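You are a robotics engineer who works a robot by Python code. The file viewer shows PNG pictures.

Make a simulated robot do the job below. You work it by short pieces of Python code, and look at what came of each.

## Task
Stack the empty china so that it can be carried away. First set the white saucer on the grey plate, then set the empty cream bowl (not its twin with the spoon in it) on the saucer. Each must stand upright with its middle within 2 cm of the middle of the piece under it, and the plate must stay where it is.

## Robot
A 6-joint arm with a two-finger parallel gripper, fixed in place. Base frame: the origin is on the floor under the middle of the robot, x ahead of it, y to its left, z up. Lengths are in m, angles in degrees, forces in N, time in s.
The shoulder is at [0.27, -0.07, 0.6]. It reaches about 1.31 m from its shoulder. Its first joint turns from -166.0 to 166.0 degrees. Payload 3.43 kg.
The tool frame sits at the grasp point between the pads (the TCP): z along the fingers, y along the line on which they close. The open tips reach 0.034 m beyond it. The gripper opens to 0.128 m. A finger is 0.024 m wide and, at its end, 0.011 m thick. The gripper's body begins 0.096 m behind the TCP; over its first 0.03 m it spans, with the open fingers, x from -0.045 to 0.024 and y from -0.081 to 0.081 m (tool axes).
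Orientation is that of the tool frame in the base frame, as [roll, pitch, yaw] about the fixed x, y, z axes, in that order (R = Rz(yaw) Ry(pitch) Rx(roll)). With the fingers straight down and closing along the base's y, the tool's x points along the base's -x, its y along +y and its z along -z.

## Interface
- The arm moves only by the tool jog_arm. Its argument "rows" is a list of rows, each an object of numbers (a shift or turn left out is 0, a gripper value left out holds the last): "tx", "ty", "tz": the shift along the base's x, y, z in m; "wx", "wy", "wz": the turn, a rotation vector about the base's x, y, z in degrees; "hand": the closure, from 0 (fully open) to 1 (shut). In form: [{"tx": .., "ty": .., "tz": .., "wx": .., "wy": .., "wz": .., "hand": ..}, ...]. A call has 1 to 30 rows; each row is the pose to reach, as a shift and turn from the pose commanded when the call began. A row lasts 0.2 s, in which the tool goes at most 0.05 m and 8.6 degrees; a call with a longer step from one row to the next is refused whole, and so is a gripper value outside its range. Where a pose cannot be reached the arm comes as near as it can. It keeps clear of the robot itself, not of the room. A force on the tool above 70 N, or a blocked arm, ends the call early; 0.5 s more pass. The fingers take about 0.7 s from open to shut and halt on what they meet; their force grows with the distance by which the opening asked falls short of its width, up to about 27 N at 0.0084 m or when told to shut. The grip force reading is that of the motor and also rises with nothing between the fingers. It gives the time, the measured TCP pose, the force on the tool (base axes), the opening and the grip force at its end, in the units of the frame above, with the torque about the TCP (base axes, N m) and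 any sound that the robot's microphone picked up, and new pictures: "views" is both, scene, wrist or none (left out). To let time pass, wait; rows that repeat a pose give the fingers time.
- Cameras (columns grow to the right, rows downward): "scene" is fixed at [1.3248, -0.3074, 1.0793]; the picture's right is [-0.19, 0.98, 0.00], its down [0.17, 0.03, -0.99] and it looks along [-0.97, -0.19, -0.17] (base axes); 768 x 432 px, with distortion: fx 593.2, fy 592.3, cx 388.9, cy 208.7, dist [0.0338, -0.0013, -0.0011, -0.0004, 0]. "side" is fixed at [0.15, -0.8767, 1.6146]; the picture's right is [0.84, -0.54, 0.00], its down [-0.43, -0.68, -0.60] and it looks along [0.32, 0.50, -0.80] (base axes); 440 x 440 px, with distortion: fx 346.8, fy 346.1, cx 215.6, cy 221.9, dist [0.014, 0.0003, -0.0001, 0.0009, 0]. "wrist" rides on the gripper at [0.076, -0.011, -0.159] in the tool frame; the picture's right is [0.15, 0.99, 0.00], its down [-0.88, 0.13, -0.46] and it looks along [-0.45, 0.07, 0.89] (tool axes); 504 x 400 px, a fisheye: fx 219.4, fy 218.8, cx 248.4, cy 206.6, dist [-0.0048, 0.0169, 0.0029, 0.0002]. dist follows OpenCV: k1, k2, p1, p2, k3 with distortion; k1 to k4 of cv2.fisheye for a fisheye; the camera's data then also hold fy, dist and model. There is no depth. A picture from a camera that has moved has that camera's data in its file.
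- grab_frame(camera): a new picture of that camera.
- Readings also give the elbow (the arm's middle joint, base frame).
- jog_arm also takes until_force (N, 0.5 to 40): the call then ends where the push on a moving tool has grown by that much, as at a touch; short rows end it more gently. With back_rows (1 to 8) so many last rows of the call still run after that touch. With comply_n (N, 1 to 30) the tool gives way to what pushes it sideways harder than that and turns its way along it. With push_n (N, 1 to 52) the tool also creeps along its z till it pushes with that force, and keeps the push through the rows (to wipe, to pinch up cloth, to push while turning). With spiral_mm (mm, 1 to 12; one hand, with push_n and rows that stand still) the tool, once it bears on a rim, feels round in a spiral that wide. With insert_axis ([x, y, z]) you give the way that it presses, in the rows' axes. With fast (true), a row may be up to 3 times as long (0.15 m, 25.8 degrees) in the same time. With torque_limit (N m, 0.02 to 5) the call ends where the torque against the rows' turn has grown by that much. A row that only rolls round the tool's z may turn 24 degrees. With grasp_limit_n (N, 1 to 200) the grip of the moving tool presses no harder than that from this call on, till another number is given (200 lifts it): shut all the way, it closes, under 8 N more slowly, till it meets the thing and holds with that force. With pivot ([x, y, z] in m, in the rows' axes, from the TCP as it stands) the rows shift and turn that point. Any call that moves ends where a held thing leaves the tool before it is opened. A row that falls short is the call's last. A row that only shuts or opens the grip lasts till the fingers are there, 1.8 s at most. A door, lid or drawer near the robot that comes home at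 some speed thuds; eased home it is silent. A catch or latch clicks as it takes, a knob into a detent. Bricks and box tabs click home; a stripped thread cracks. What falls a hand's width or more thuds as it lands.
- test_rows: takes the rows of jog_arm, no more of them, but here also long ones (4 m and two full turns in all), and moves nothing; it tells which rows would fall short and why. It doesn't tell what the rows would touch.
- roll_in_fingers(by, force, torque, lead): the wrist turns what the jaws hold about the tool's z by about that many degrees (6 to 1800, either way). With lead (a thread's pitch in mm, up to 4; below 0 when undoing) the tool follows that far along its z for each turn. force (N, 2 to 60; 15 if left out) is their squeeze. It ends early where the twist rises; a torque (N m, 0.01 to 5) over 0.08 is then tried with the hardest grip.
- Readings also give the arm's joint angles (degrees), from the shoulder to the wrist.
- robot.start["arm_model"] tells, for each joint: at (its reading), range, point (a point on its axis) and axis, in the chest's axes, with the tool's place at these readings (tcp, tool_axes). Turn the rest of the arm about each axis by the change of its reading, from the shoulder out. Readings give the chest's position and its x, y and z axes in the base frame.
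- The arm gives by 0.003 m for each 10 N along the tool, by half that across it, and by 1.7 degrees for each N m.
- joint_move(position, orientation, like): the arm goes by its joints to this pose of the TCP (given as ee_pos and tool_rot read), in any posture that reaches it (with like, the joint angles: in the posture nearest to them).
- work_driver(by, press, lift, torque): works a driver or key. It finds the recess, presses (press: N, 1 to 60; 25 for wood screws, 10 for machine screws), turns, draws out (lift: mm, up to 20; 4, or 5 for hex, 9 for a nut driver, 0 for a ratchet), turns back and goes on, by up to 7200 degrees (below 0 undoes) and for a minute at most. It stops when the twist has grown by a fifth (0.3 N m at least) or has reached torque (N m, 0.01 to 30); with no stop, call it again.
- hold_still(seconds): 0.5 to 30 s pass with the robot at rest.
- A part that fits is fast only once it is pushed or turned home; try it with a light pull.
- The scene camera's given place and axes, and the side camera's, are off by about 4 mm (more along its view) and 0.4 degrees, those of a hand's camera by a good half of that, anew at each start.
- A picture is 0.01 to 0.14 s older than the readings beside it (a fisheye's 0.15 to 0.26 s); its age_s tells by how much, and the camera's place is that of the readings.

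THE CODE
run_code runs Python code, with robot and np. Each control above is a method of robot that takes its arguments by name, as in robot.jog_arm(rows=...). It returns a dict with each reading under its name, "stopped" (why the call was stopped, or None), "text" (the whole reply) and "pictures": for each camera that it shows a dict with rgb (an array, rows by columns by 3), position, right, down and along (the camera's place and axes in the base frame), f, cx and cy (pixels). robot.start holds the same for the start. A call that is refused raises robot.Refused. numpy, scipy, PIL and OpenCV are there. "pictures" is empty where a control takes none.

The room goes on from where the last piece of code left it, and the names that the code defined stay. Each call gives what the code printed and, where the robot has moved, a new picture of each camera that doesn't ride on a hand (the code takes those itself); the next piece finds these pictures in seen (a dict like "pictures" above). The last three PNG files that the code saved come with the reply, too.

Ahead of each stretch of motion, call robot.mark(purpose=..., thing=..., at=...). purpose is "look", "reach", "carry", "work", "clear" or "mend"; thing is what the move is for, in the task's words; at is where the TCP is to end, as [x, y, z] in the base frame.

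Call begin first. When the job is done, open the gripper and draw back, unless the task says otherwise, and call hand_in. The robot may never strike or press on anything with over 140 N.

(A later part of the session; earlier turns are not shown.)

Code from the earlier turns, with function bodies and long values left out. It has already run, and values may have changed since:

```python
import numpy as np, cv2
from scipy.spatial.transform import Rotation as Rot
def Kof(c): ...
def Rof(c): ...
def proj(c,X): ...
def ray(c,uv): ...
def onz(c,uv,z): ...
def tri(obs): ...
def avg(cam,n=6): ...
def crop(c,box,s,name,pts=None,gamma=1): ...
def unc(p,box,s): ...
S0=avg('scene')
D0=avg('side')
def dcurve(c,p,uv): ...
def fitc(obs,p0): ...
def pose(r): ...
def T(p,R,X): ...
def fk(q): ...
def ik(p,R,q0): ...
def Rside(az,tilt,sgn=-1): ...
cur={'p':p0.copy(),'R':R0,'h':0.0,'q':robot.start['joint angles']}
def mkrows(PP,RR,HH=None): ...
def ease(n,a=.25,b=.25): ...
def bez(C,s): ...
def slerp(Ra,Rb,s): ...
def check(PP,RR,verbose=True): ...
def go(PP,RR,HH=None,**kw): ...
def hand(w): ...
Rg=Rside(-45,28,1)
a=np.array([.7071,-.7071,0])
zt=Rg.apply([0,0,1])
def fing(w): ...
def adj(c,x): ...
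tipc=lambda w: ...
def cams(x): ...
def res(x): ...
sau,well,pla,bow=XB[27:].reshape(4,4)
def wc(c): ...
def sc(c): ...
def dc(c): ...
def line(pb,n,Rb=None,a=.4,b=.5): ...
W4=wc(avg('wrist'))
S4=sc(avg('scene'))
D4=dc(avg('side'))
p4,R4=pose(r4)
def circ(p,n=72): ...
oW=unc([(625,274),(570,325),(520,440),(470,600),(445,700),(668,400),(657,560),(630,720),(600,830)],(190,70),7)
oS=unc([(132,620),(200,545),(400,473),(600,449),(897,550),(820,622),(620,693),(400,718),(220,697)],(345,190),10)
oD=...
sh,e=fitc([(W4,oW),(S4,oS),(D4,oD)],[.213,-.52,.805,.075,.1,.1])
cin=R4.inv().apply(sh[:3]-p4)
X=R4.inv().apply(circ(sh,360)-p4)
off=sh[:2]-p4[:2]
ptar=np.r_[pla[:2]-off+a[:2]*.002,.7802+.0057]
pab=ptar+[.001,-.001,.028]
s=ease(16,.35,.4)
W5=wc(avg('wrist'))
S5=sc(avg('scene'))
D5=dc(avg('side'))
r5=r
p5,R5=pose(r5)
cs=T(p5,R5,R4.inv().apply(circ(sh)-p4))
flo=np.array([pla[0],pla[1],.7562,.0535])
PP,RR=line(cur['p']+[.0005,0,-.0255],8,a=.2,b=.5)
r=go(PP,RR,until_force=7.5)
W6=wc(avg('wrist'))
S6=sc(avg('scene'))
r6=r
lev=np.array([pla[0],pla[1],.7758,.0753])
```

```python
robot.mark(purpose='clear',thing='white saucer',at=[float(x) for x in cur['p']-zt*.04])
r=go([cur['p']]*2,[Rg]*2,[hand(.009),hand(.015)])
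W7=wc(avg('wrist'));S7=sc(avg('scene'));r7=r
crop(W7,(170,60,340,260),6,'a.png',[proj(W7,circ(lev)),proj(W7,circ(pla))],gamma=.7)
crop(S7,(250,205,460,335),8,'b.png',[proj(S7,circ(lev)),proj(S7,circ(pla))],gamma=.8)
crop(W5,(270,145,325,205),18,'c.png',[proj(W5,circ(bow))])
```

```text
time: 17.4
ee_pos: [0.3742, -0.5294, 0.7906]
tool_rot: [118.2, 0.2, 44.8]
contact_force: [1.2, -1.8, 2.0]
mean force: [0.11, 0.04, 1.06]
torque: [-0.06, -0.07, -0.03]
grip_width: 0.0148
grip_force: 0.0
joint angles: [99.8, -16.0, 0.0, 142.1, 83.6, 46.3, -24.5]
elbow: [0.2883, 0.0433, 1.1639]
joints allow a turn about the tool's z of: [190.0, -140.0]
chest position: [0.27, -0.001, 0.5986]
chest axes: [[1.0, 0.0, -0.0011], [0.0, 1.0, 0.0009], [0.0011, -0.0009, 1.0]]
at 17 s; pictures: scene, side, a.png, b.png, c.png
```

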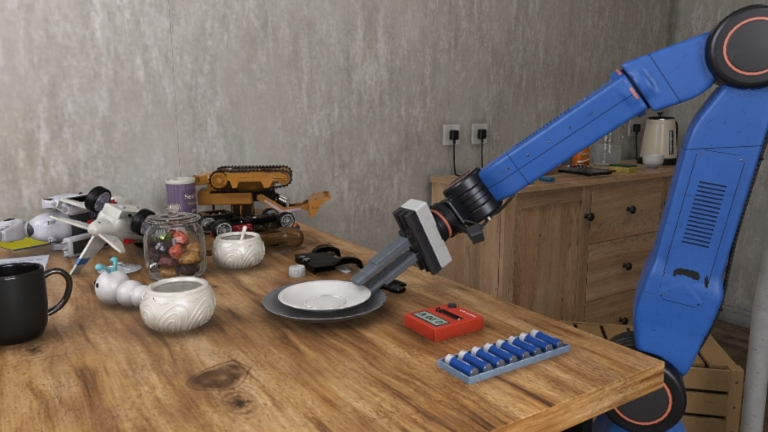

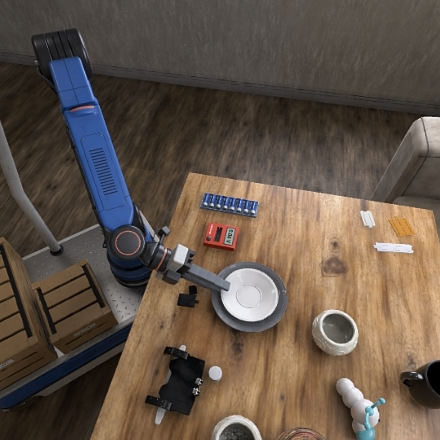

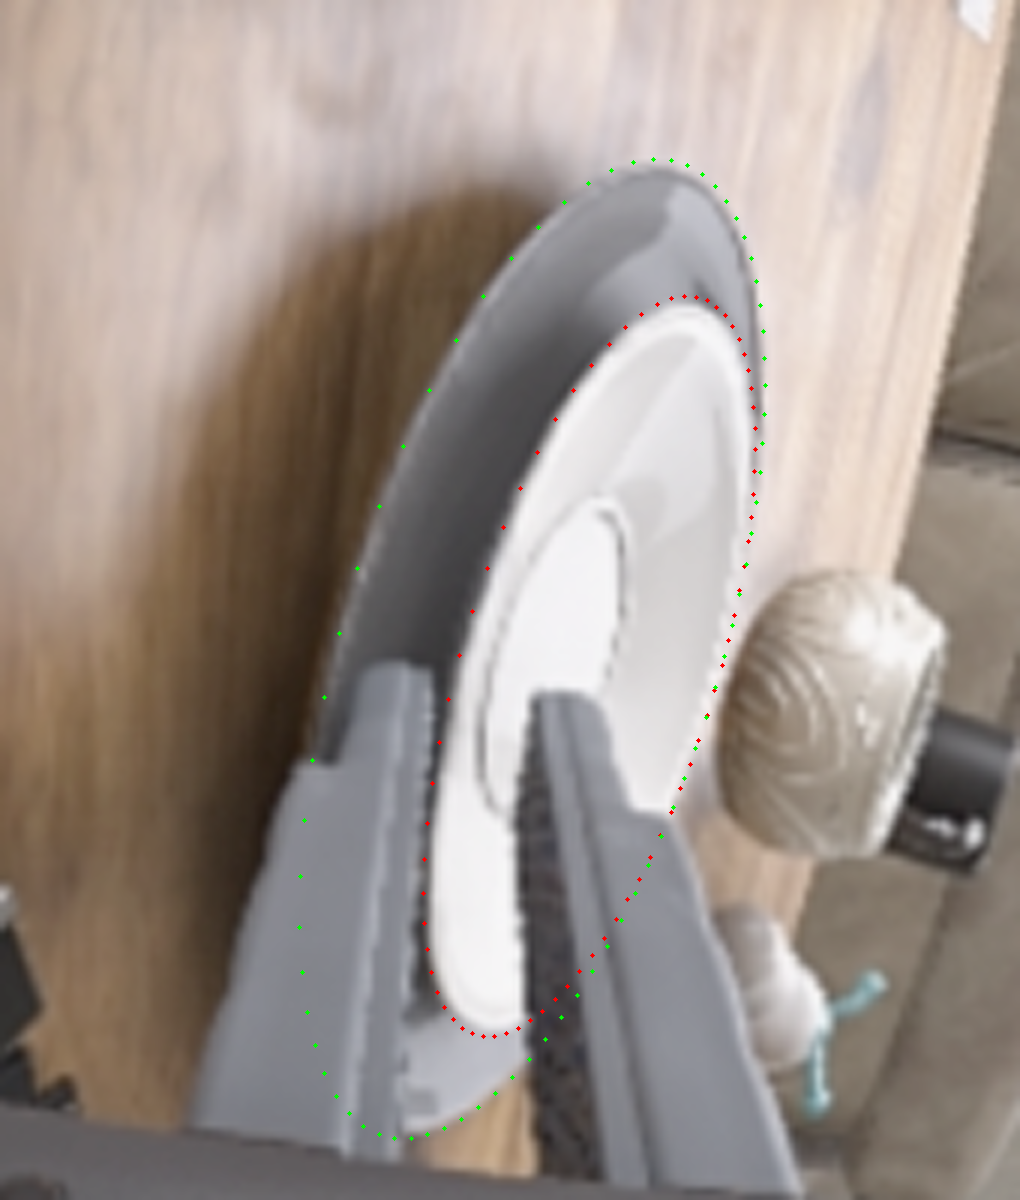

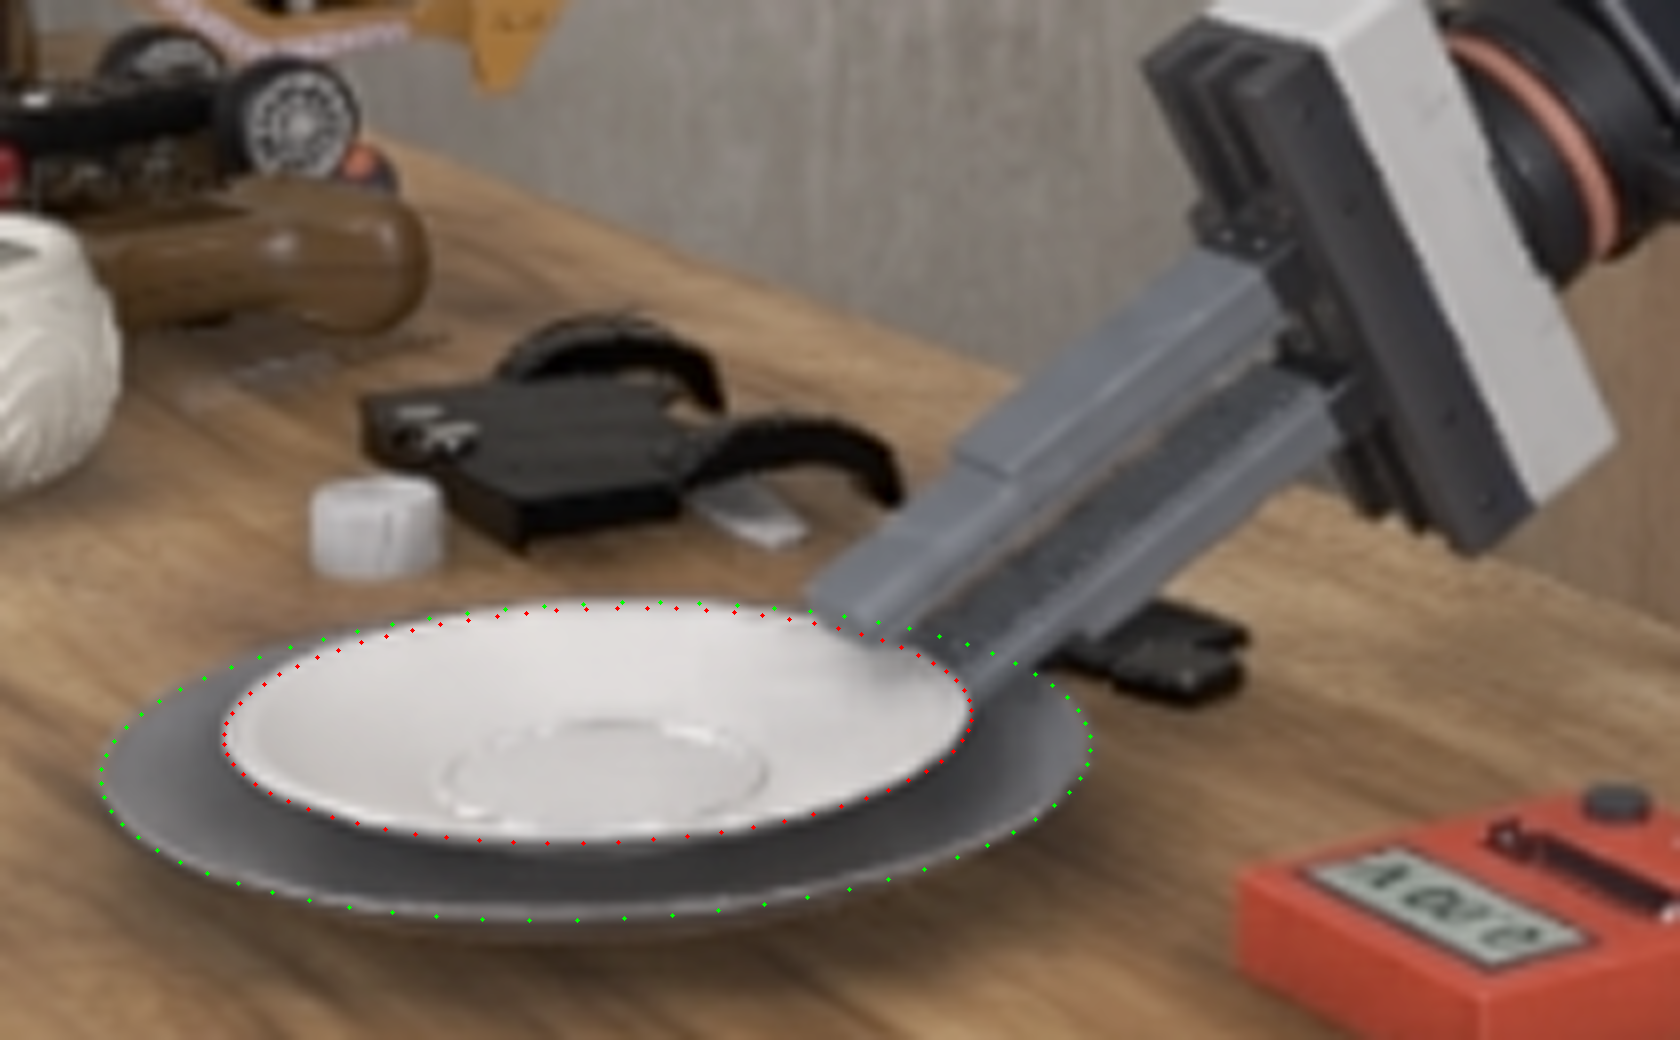

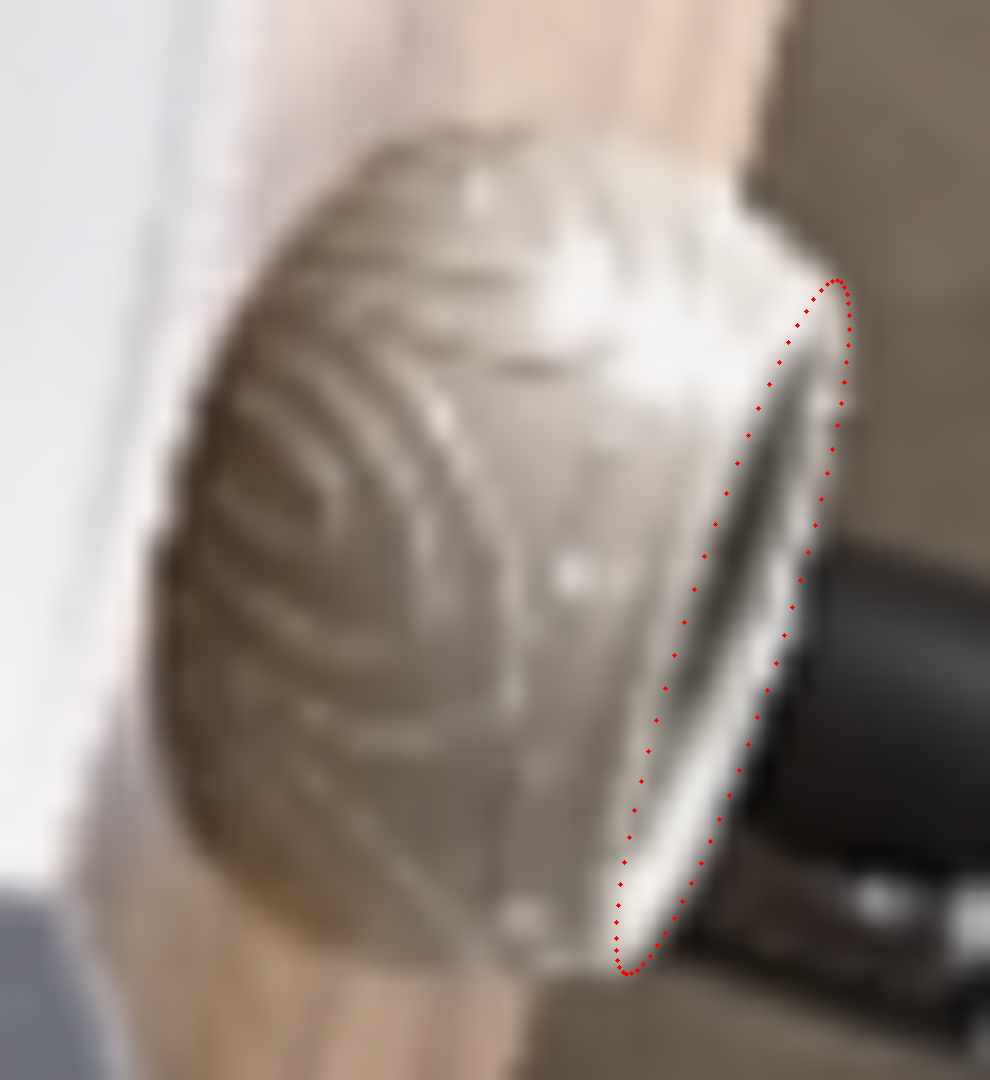

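```python
PP,RR=line(cur['p']-zt*.035+[0,0,.003],5)
r=go(PP,RR)
S8=sc(avg('scene'));D8=dc(avg('side'));W8=wc(avg('wrist'))
def sil(c,uvs,cen):
    for uv in uvs:
        d=ray(c,uv)[0]; v=cen[:2]-c['position'][:2]; t=v@d[:2]/(d[:2]@d[:2]); X=c['position']+t*d; print('  z %.4f r %.4f'%(X[2],np.linalg.norm(X[:2]-cen[:2])))
print('scene L');sil(sc(S0),unc([(298,335),(240,440),(212,540),(207,600),(220,700),(270,800)],(125,265),14),bow)
print('scene R');sil(sc(S0),unc([(1170,265),(1235,370),(1268,470),(1275,550),(1255,660),(1200,750)],(125,265),14),bow)
print('wrist');sil(W5,unc([(740,185),(650,135),(560,118),(460,122),(380,150),(320,200),(620,972),(540,978),(450,975),(350,955),(270,915),(210,860)],(270,145),18),bow)
print('toy tail',onz(dc(D0),[(345,386)],.77))
crop(S8,(250,205,460,335),8,'a.png',[proj(S8,circ(lev)),proj(S8,circ(pla))],gamma=.8)
crop(D8,(195,245,375,395),7,'b.png',[proj(D8,circ(lev)),proj(D8,circ(pla)),proj(D8,circ(bow)),proj(D8,circ([bow[0],bow[1],.783,.0535]))])
```

```text
time: 18.8
ee_pos: [0.3534, -0.508, 0.8111]
tool_rot: [118.4, 0.2, 44.9]
contact_force: [-0.3, 0.2, 0.4]
torque: [0.0, -0.03, -0.03]
grip_width: 0.0154
grip_force: 0.0
joint angles: [104.8, -19.2, 0.0, 141.7, 78.1, 50.9, -20.6]
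elbow: [0.3062, 0.07, 1.1535]
joints allow a turn about the tool's z of: [190.0, -150.0]
chest position: [0.2699, -0.0009, 0.5986]
chest axes: [[1.0, 0.0, -0.0011], [0.0, 1.0, 0.0009], [0.0011, -0.0009, 1.0]]
scene L
  z 0.8130 r 0.0432
  z 0.8025 r 0.0494
  z 0.7921 r 0.0528
  z 0.7857 r 0.0536
  z 0.7746 r 0.0531
  z 0.7629 r 0.0490
scene R
  z 0.8113 r 0.0437
  z 0.7989 r 0.0498
  z 0.7873 r 0.0527
  z 0.7782 r 0.0530
  z 0.7658 r 0.0504
  z 0.7560 r 0.0442
wrist
  z 0.7995 r 0.0509
  z 0.7875 r 0.0536
  z 0.7764 r 0.0527
  z 0.7645 r 0.0489
  z 0.7556 r 0.0430
  z 0.7498 r 0.0351
  z 0.8131 r 0.0434
  z 0.8042 r 0.0472
  z 0.7938 r 0.0503
  z 0.7814 r 0.0520
  z 0.7704 r 0.0506
  z 0.7609 r 0.0466
toy tail [[ 0.4889 -0.8896  0.77  ]]
at 19 s; pictures: scene, side, a.png, b.png
```

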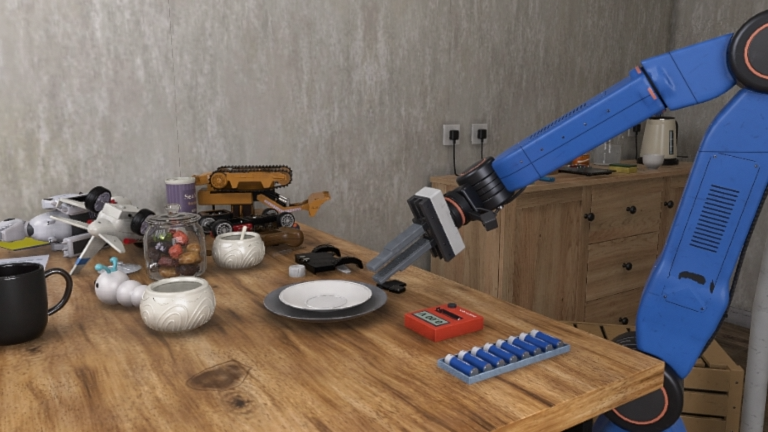

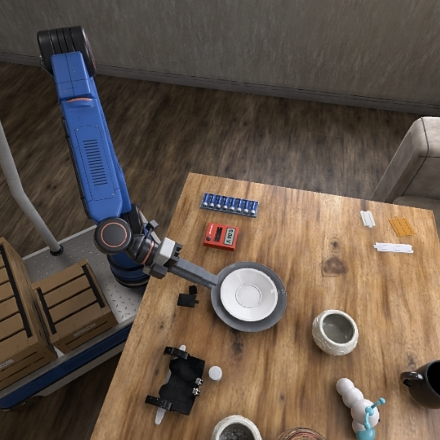

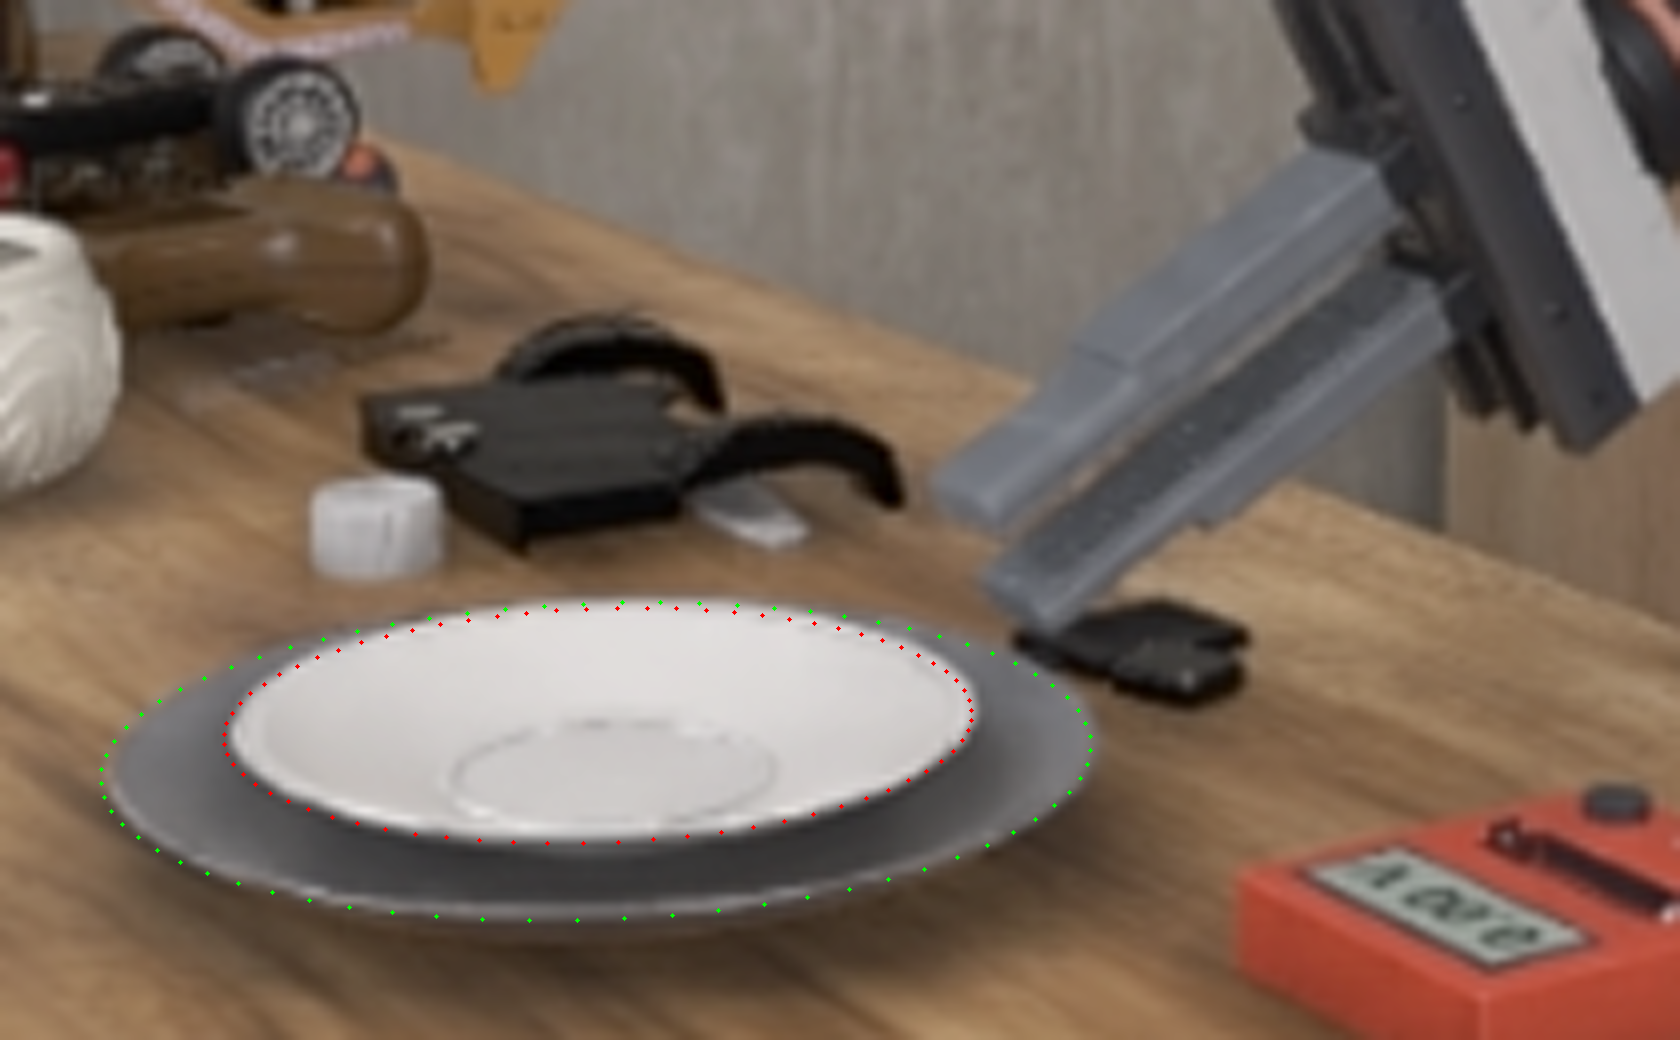

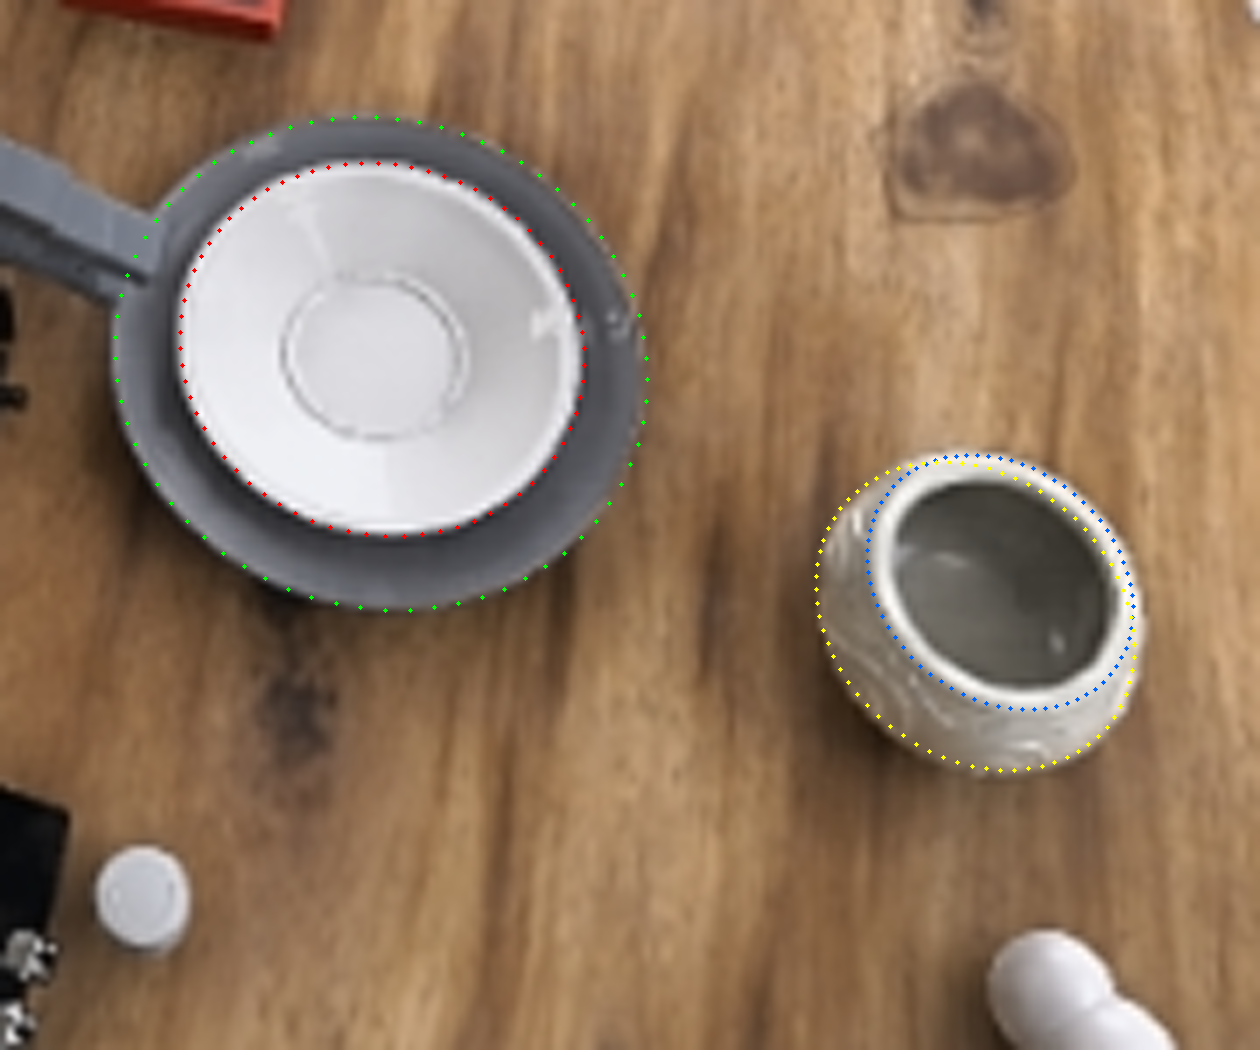

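```python
Rb=Rside(-45,90,1)
bc=np.array([.5495,-.788]);pgb=np.r_[bc,.771+.034];preb=pgb+[0,0,.06]
s=ease(15,.25,.35)
PP=bez([cur['p'],cur['p']+[-.01,.01,.11],preb+[-.01,.015,.10],preb],s);RR=slerp(cur['R'],Rb,np.minimum(1,s*1.05))
WW=[.015+(.128-.015)*np.clip((x-.08)/.6,0,1) for x in s];HH=[hand(w) for w in WW]
check(PP,RR)
for p,R,w in zip(PP,RR,WW):
    F=T(p,R,fing(w));print(F[np.argmin(F[:,2])],round(w,3))
```

```text
[ 0.3539 -0.5091  0.8151] [104. -19.   0. 141.  77.  50. -19.] 0.007 1.2 low 0.791
[ 0.356  -0.5129  0.8351] [102. -20.   0. 137.  69.  49. -10.] 0.02 3.3 low 0.818
[ 0.3659 -0.5275  0.8596] [ 98. -20.   0. 132.  59.  48.   3.] 0.03 4.8 low 0.853
[ 0.3819 -0.5505  0.8801] [ 93. -17.   0. 125.  48.  47.  16.] 0.035 5.5 low 0.886
[ 0.4    -0.5764  0.895 ] [ 88. -14.   0. 119.  38.  48.  28.] 0.035 5.5 low 0.913
[ 0.4192 -0.6036  0.9059] [ 84. -10.   0. 113.  28.  51.  38.] 0.035 5.5 low 0.936
[ 0.4389 -0.6316  0.9136] [ 80.  -6.   0. 106.  21.  56.  46.] 0.035 5.5 low 0.955
[ 0.4589 -0.6599  0.9183] [77. -1.  0. 99. 15. 61. 53.] 0.035 5.5 low 0.971
[ 0.4791 -0.6884  0.9199] [75.  4.  0. 92. 11. 67. 57.] 0.035 5.5 low 0.983
[ 0.4994 -0.717   0.9179] [73. 10.  0. 85.  7. 73. 61.] 0.035 5.5 low 0.991
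[ 0.5187 -0.7443  0.9113] [71. 15.  0. 78.  4. 79. 64.] 0.034 5.4 low 0.994
[ 0.5348 -0.767   0.8994] [70. 20.  0. 72.  2. 85. 65.] 0.03 4.8 low 0.99
[ 0.5449 -0.7814  0.8836] [69. 24.  0. 68.  0. 88. 66.] 0.024 3.8 low 0.979
[ 0.5488 -0.787   0.8701] [69. 25.  0. 68.  0. 87. 66.] 0.015 0.1 low 0.966
[ 0.5495 -0.788   0.865 ] [69. 25.  0. 69.  0. 87. 66.] 0.005 0.0 low 0.961
every row is in reach
[ 0.36   -0.5322  0.7824] 0.015
[ 0.3608 -0.5346  0.8013] 0.015
[ 0.3662 -0.5447  0.8197] 0.027
[ 0.3756 -0.5612  0.8333] 0.042
[ 0.3863 -0.5797  0.8429] 0.058
[ 0.3974 -0.5988  0.85  ] 0.074
[ 0.4085 -0.6181  0.8556] 0.091
[ 0.4195 -0.6375  0.8602] 0.107
[ 0.4306 -0.6569  0.8636] 0.123
[ 0.4453 -0.6799  0.8667] 0.128
[ 0.4614 -0.704   0.8664] 0.128
[ 0.475  -0.7242  0.8603] 0.128
[ 0.4835 -0.7369  0.8494] 0.128
[ 0.5856 -0.8407  0.8361] 0.128
[ 0.5863 -0.8417  0.831 ] 0.128
at 19 s; pictures: scene, side
```

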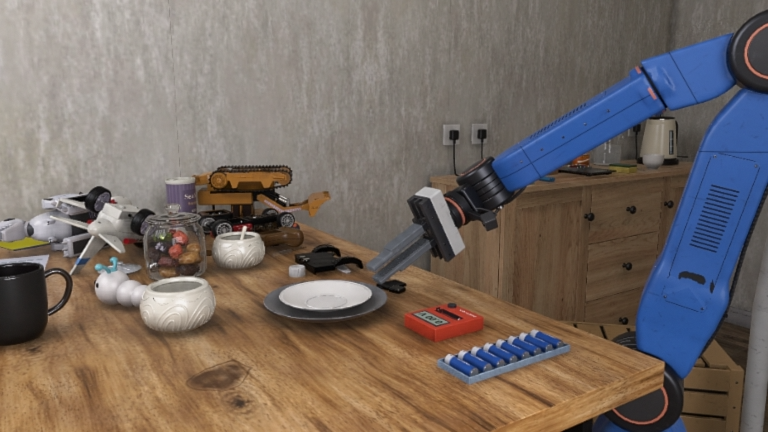

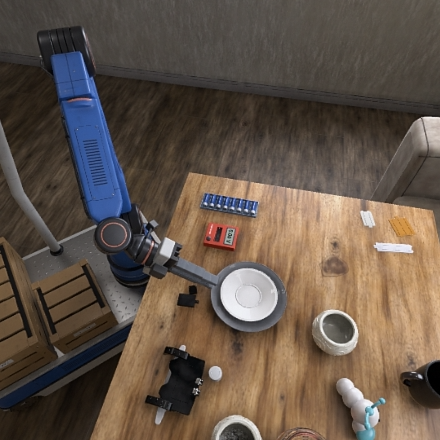

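```python
robot.mark(purpose='reach',thing='empty cream bowl',at=[float(x) for x in pgb])
r=go(PP,RR,HH)
W9=wc(avg('wrist'));S9=sc(avg('scene'));D9=dc(avg('side'));r9=r
bel=[bc[0],bc[1],.783,.053]
F=T(*pose(r),fing(r['grip_width']))
crop(W9,(100,70,400,290),5,'a.png',[proj(W9,circ(bow)),proj(W9,circ(bel)),proj(W9,F),proj(W9,F-[0,0,.06])])
crop(S9,(90,190,400,345),5,'b.png',[proj(S9,F),proj(S9,F-[0,0,.06])])
```

```text
time: 22.2
ee_pos: [0.5469, -0.7878, 0.8667]
tool_rot: [-179.7, 0.1, 44.9]
contact_force: [0.4, 1.4, -0.2]
torque: [0.02, -0.01, -0.03]
grip_width: 0.1281
grip_force: 0.0
joint angles: [68.8, 24.4, 0.0, 68.7, -0.2, 87.0, 66.2]
elbow: [0.3701, -0.3269, 1.1024]
joints allow a turn about the tool's z of: [100.0, -230.0]
chest position: [0.2704, -0.0015, 0.5981]
chest axes: [[1.0, 0.0, -0.0014], [0.0, 1.0, 0.0029], [0.0014, -0.0029, 1.0]]
at 22 s; pictures: scene, side, a.png, b.png
```

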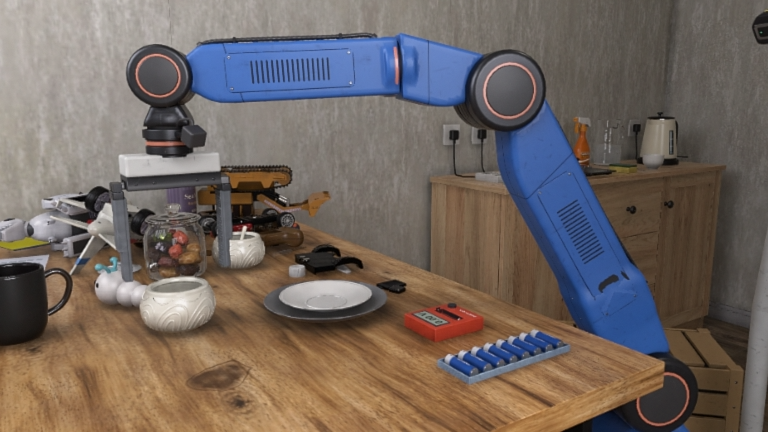

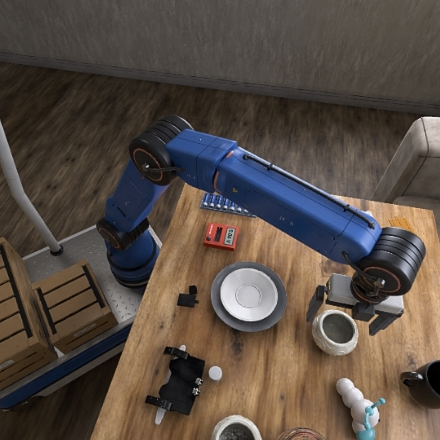

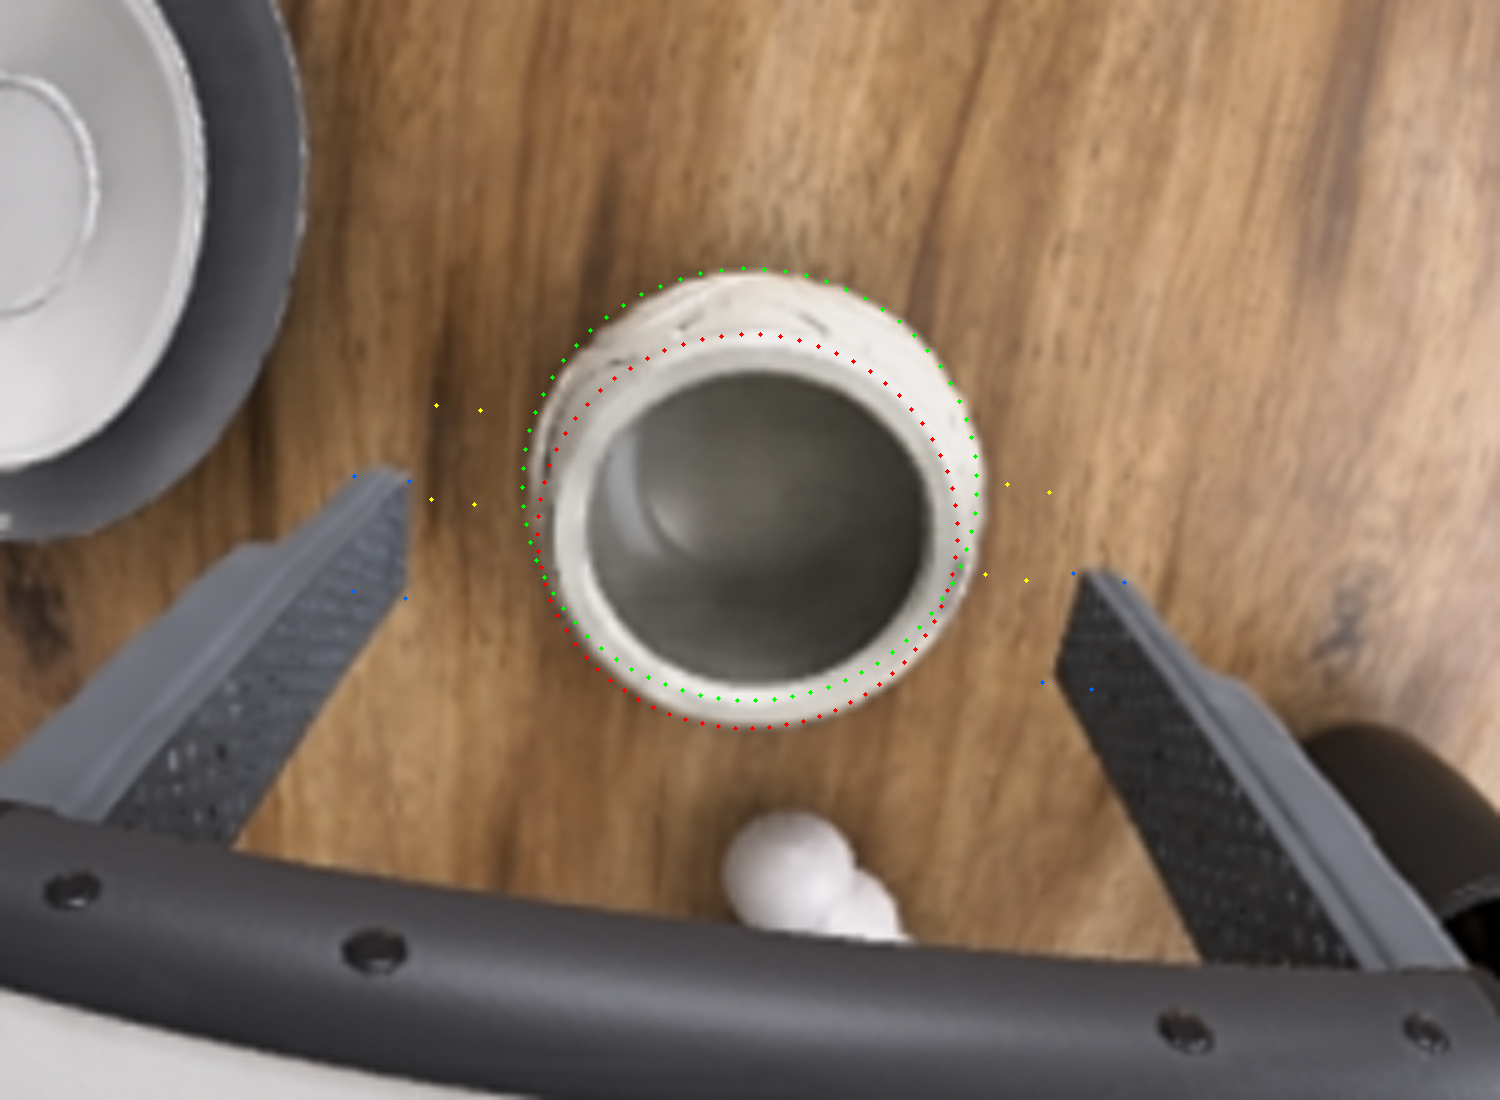

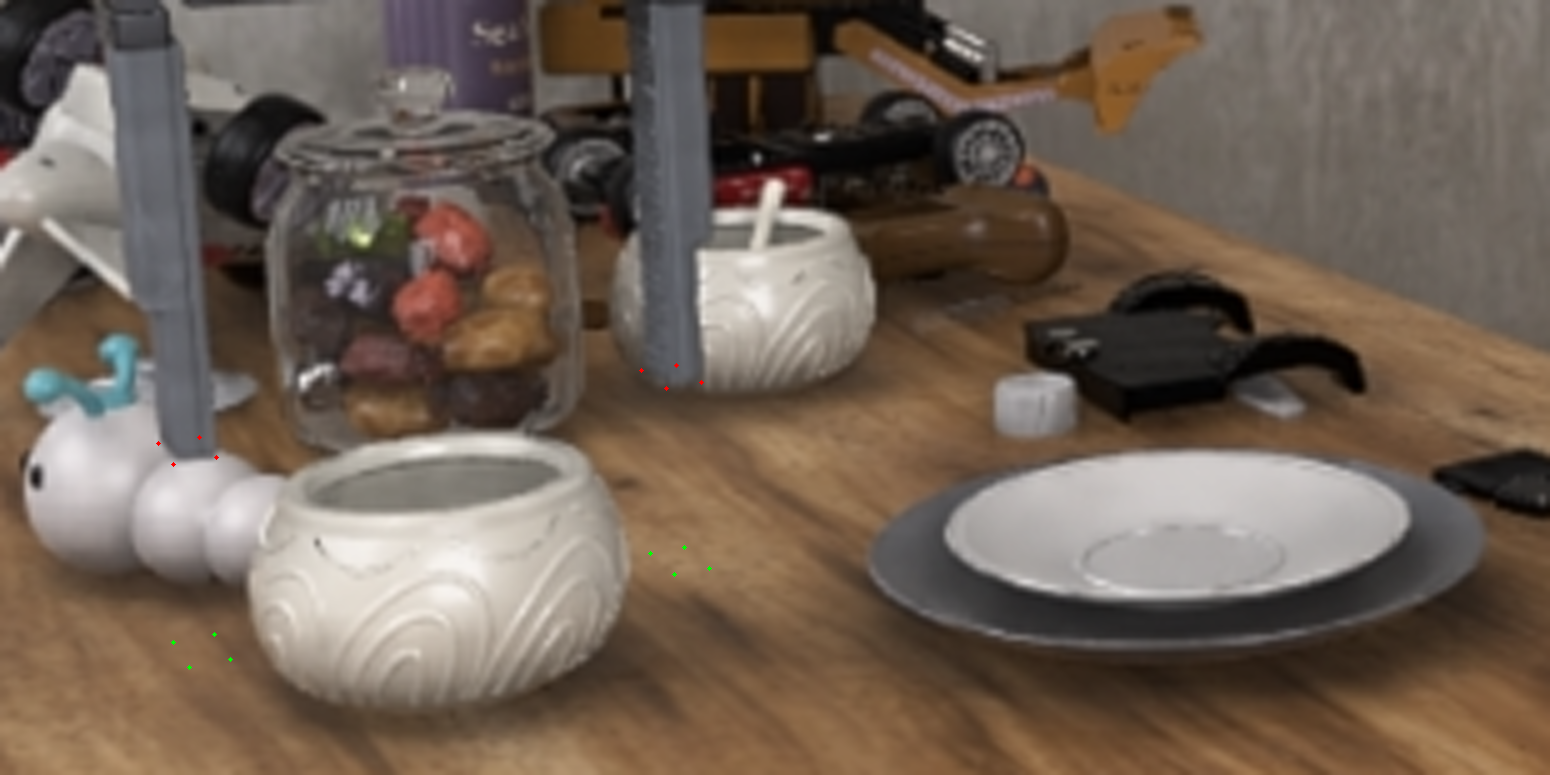

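```python
PP,RR=line(cur['p']+[.003,-.001,-.0615],6)
r=go(PP+[PP[-1]]*2,RR+[Rb]*2,[0]*6+[hand(.108),hand(.088)])
W10=wc(avg('wrist'));S10=sc(avg('scene'));D10=dc(avg('side'));r10=r;p10,R10=pose(r)
crop(W10,(100,70,400,300),5,'a.png')
crop(S10,(90,190,400,345),5,'b.png',[proj(S10,circ(bow))])
crop(D9,(200,250,300,340),12,'c.png')
```

```text
time: 24.6
ee_pos: [0.5505, -0.7877, 0.8054]
tool_rot: [-179.6, 0.2, 45.0]
contact_force: [-0.1, -0.2, 1.0]
mean force: [0.48, -0.02, 0.57]
torque: [-0.02, -0.01, -0.01]
grip_width: 0.1037
grip_force: 27.2
joint angles: [68.5, 24.7, 0.0, 75.3, -0.2, 80.1, 66.5]
elbow: [0.3733, -0.3314, 1.1012]
joints allow a turn about the tool's z of: [100.0, -230.0]
chest position: [0.2704, -0.0015, 0.5981]
chest axes: [[1.0, 0.0, -0.0015], [0.0, 1.0, 0.003], [0.0015, -0.003, 1.0]]
at 25 s; pictures: scene, side, a.png, b.png, c.png
```

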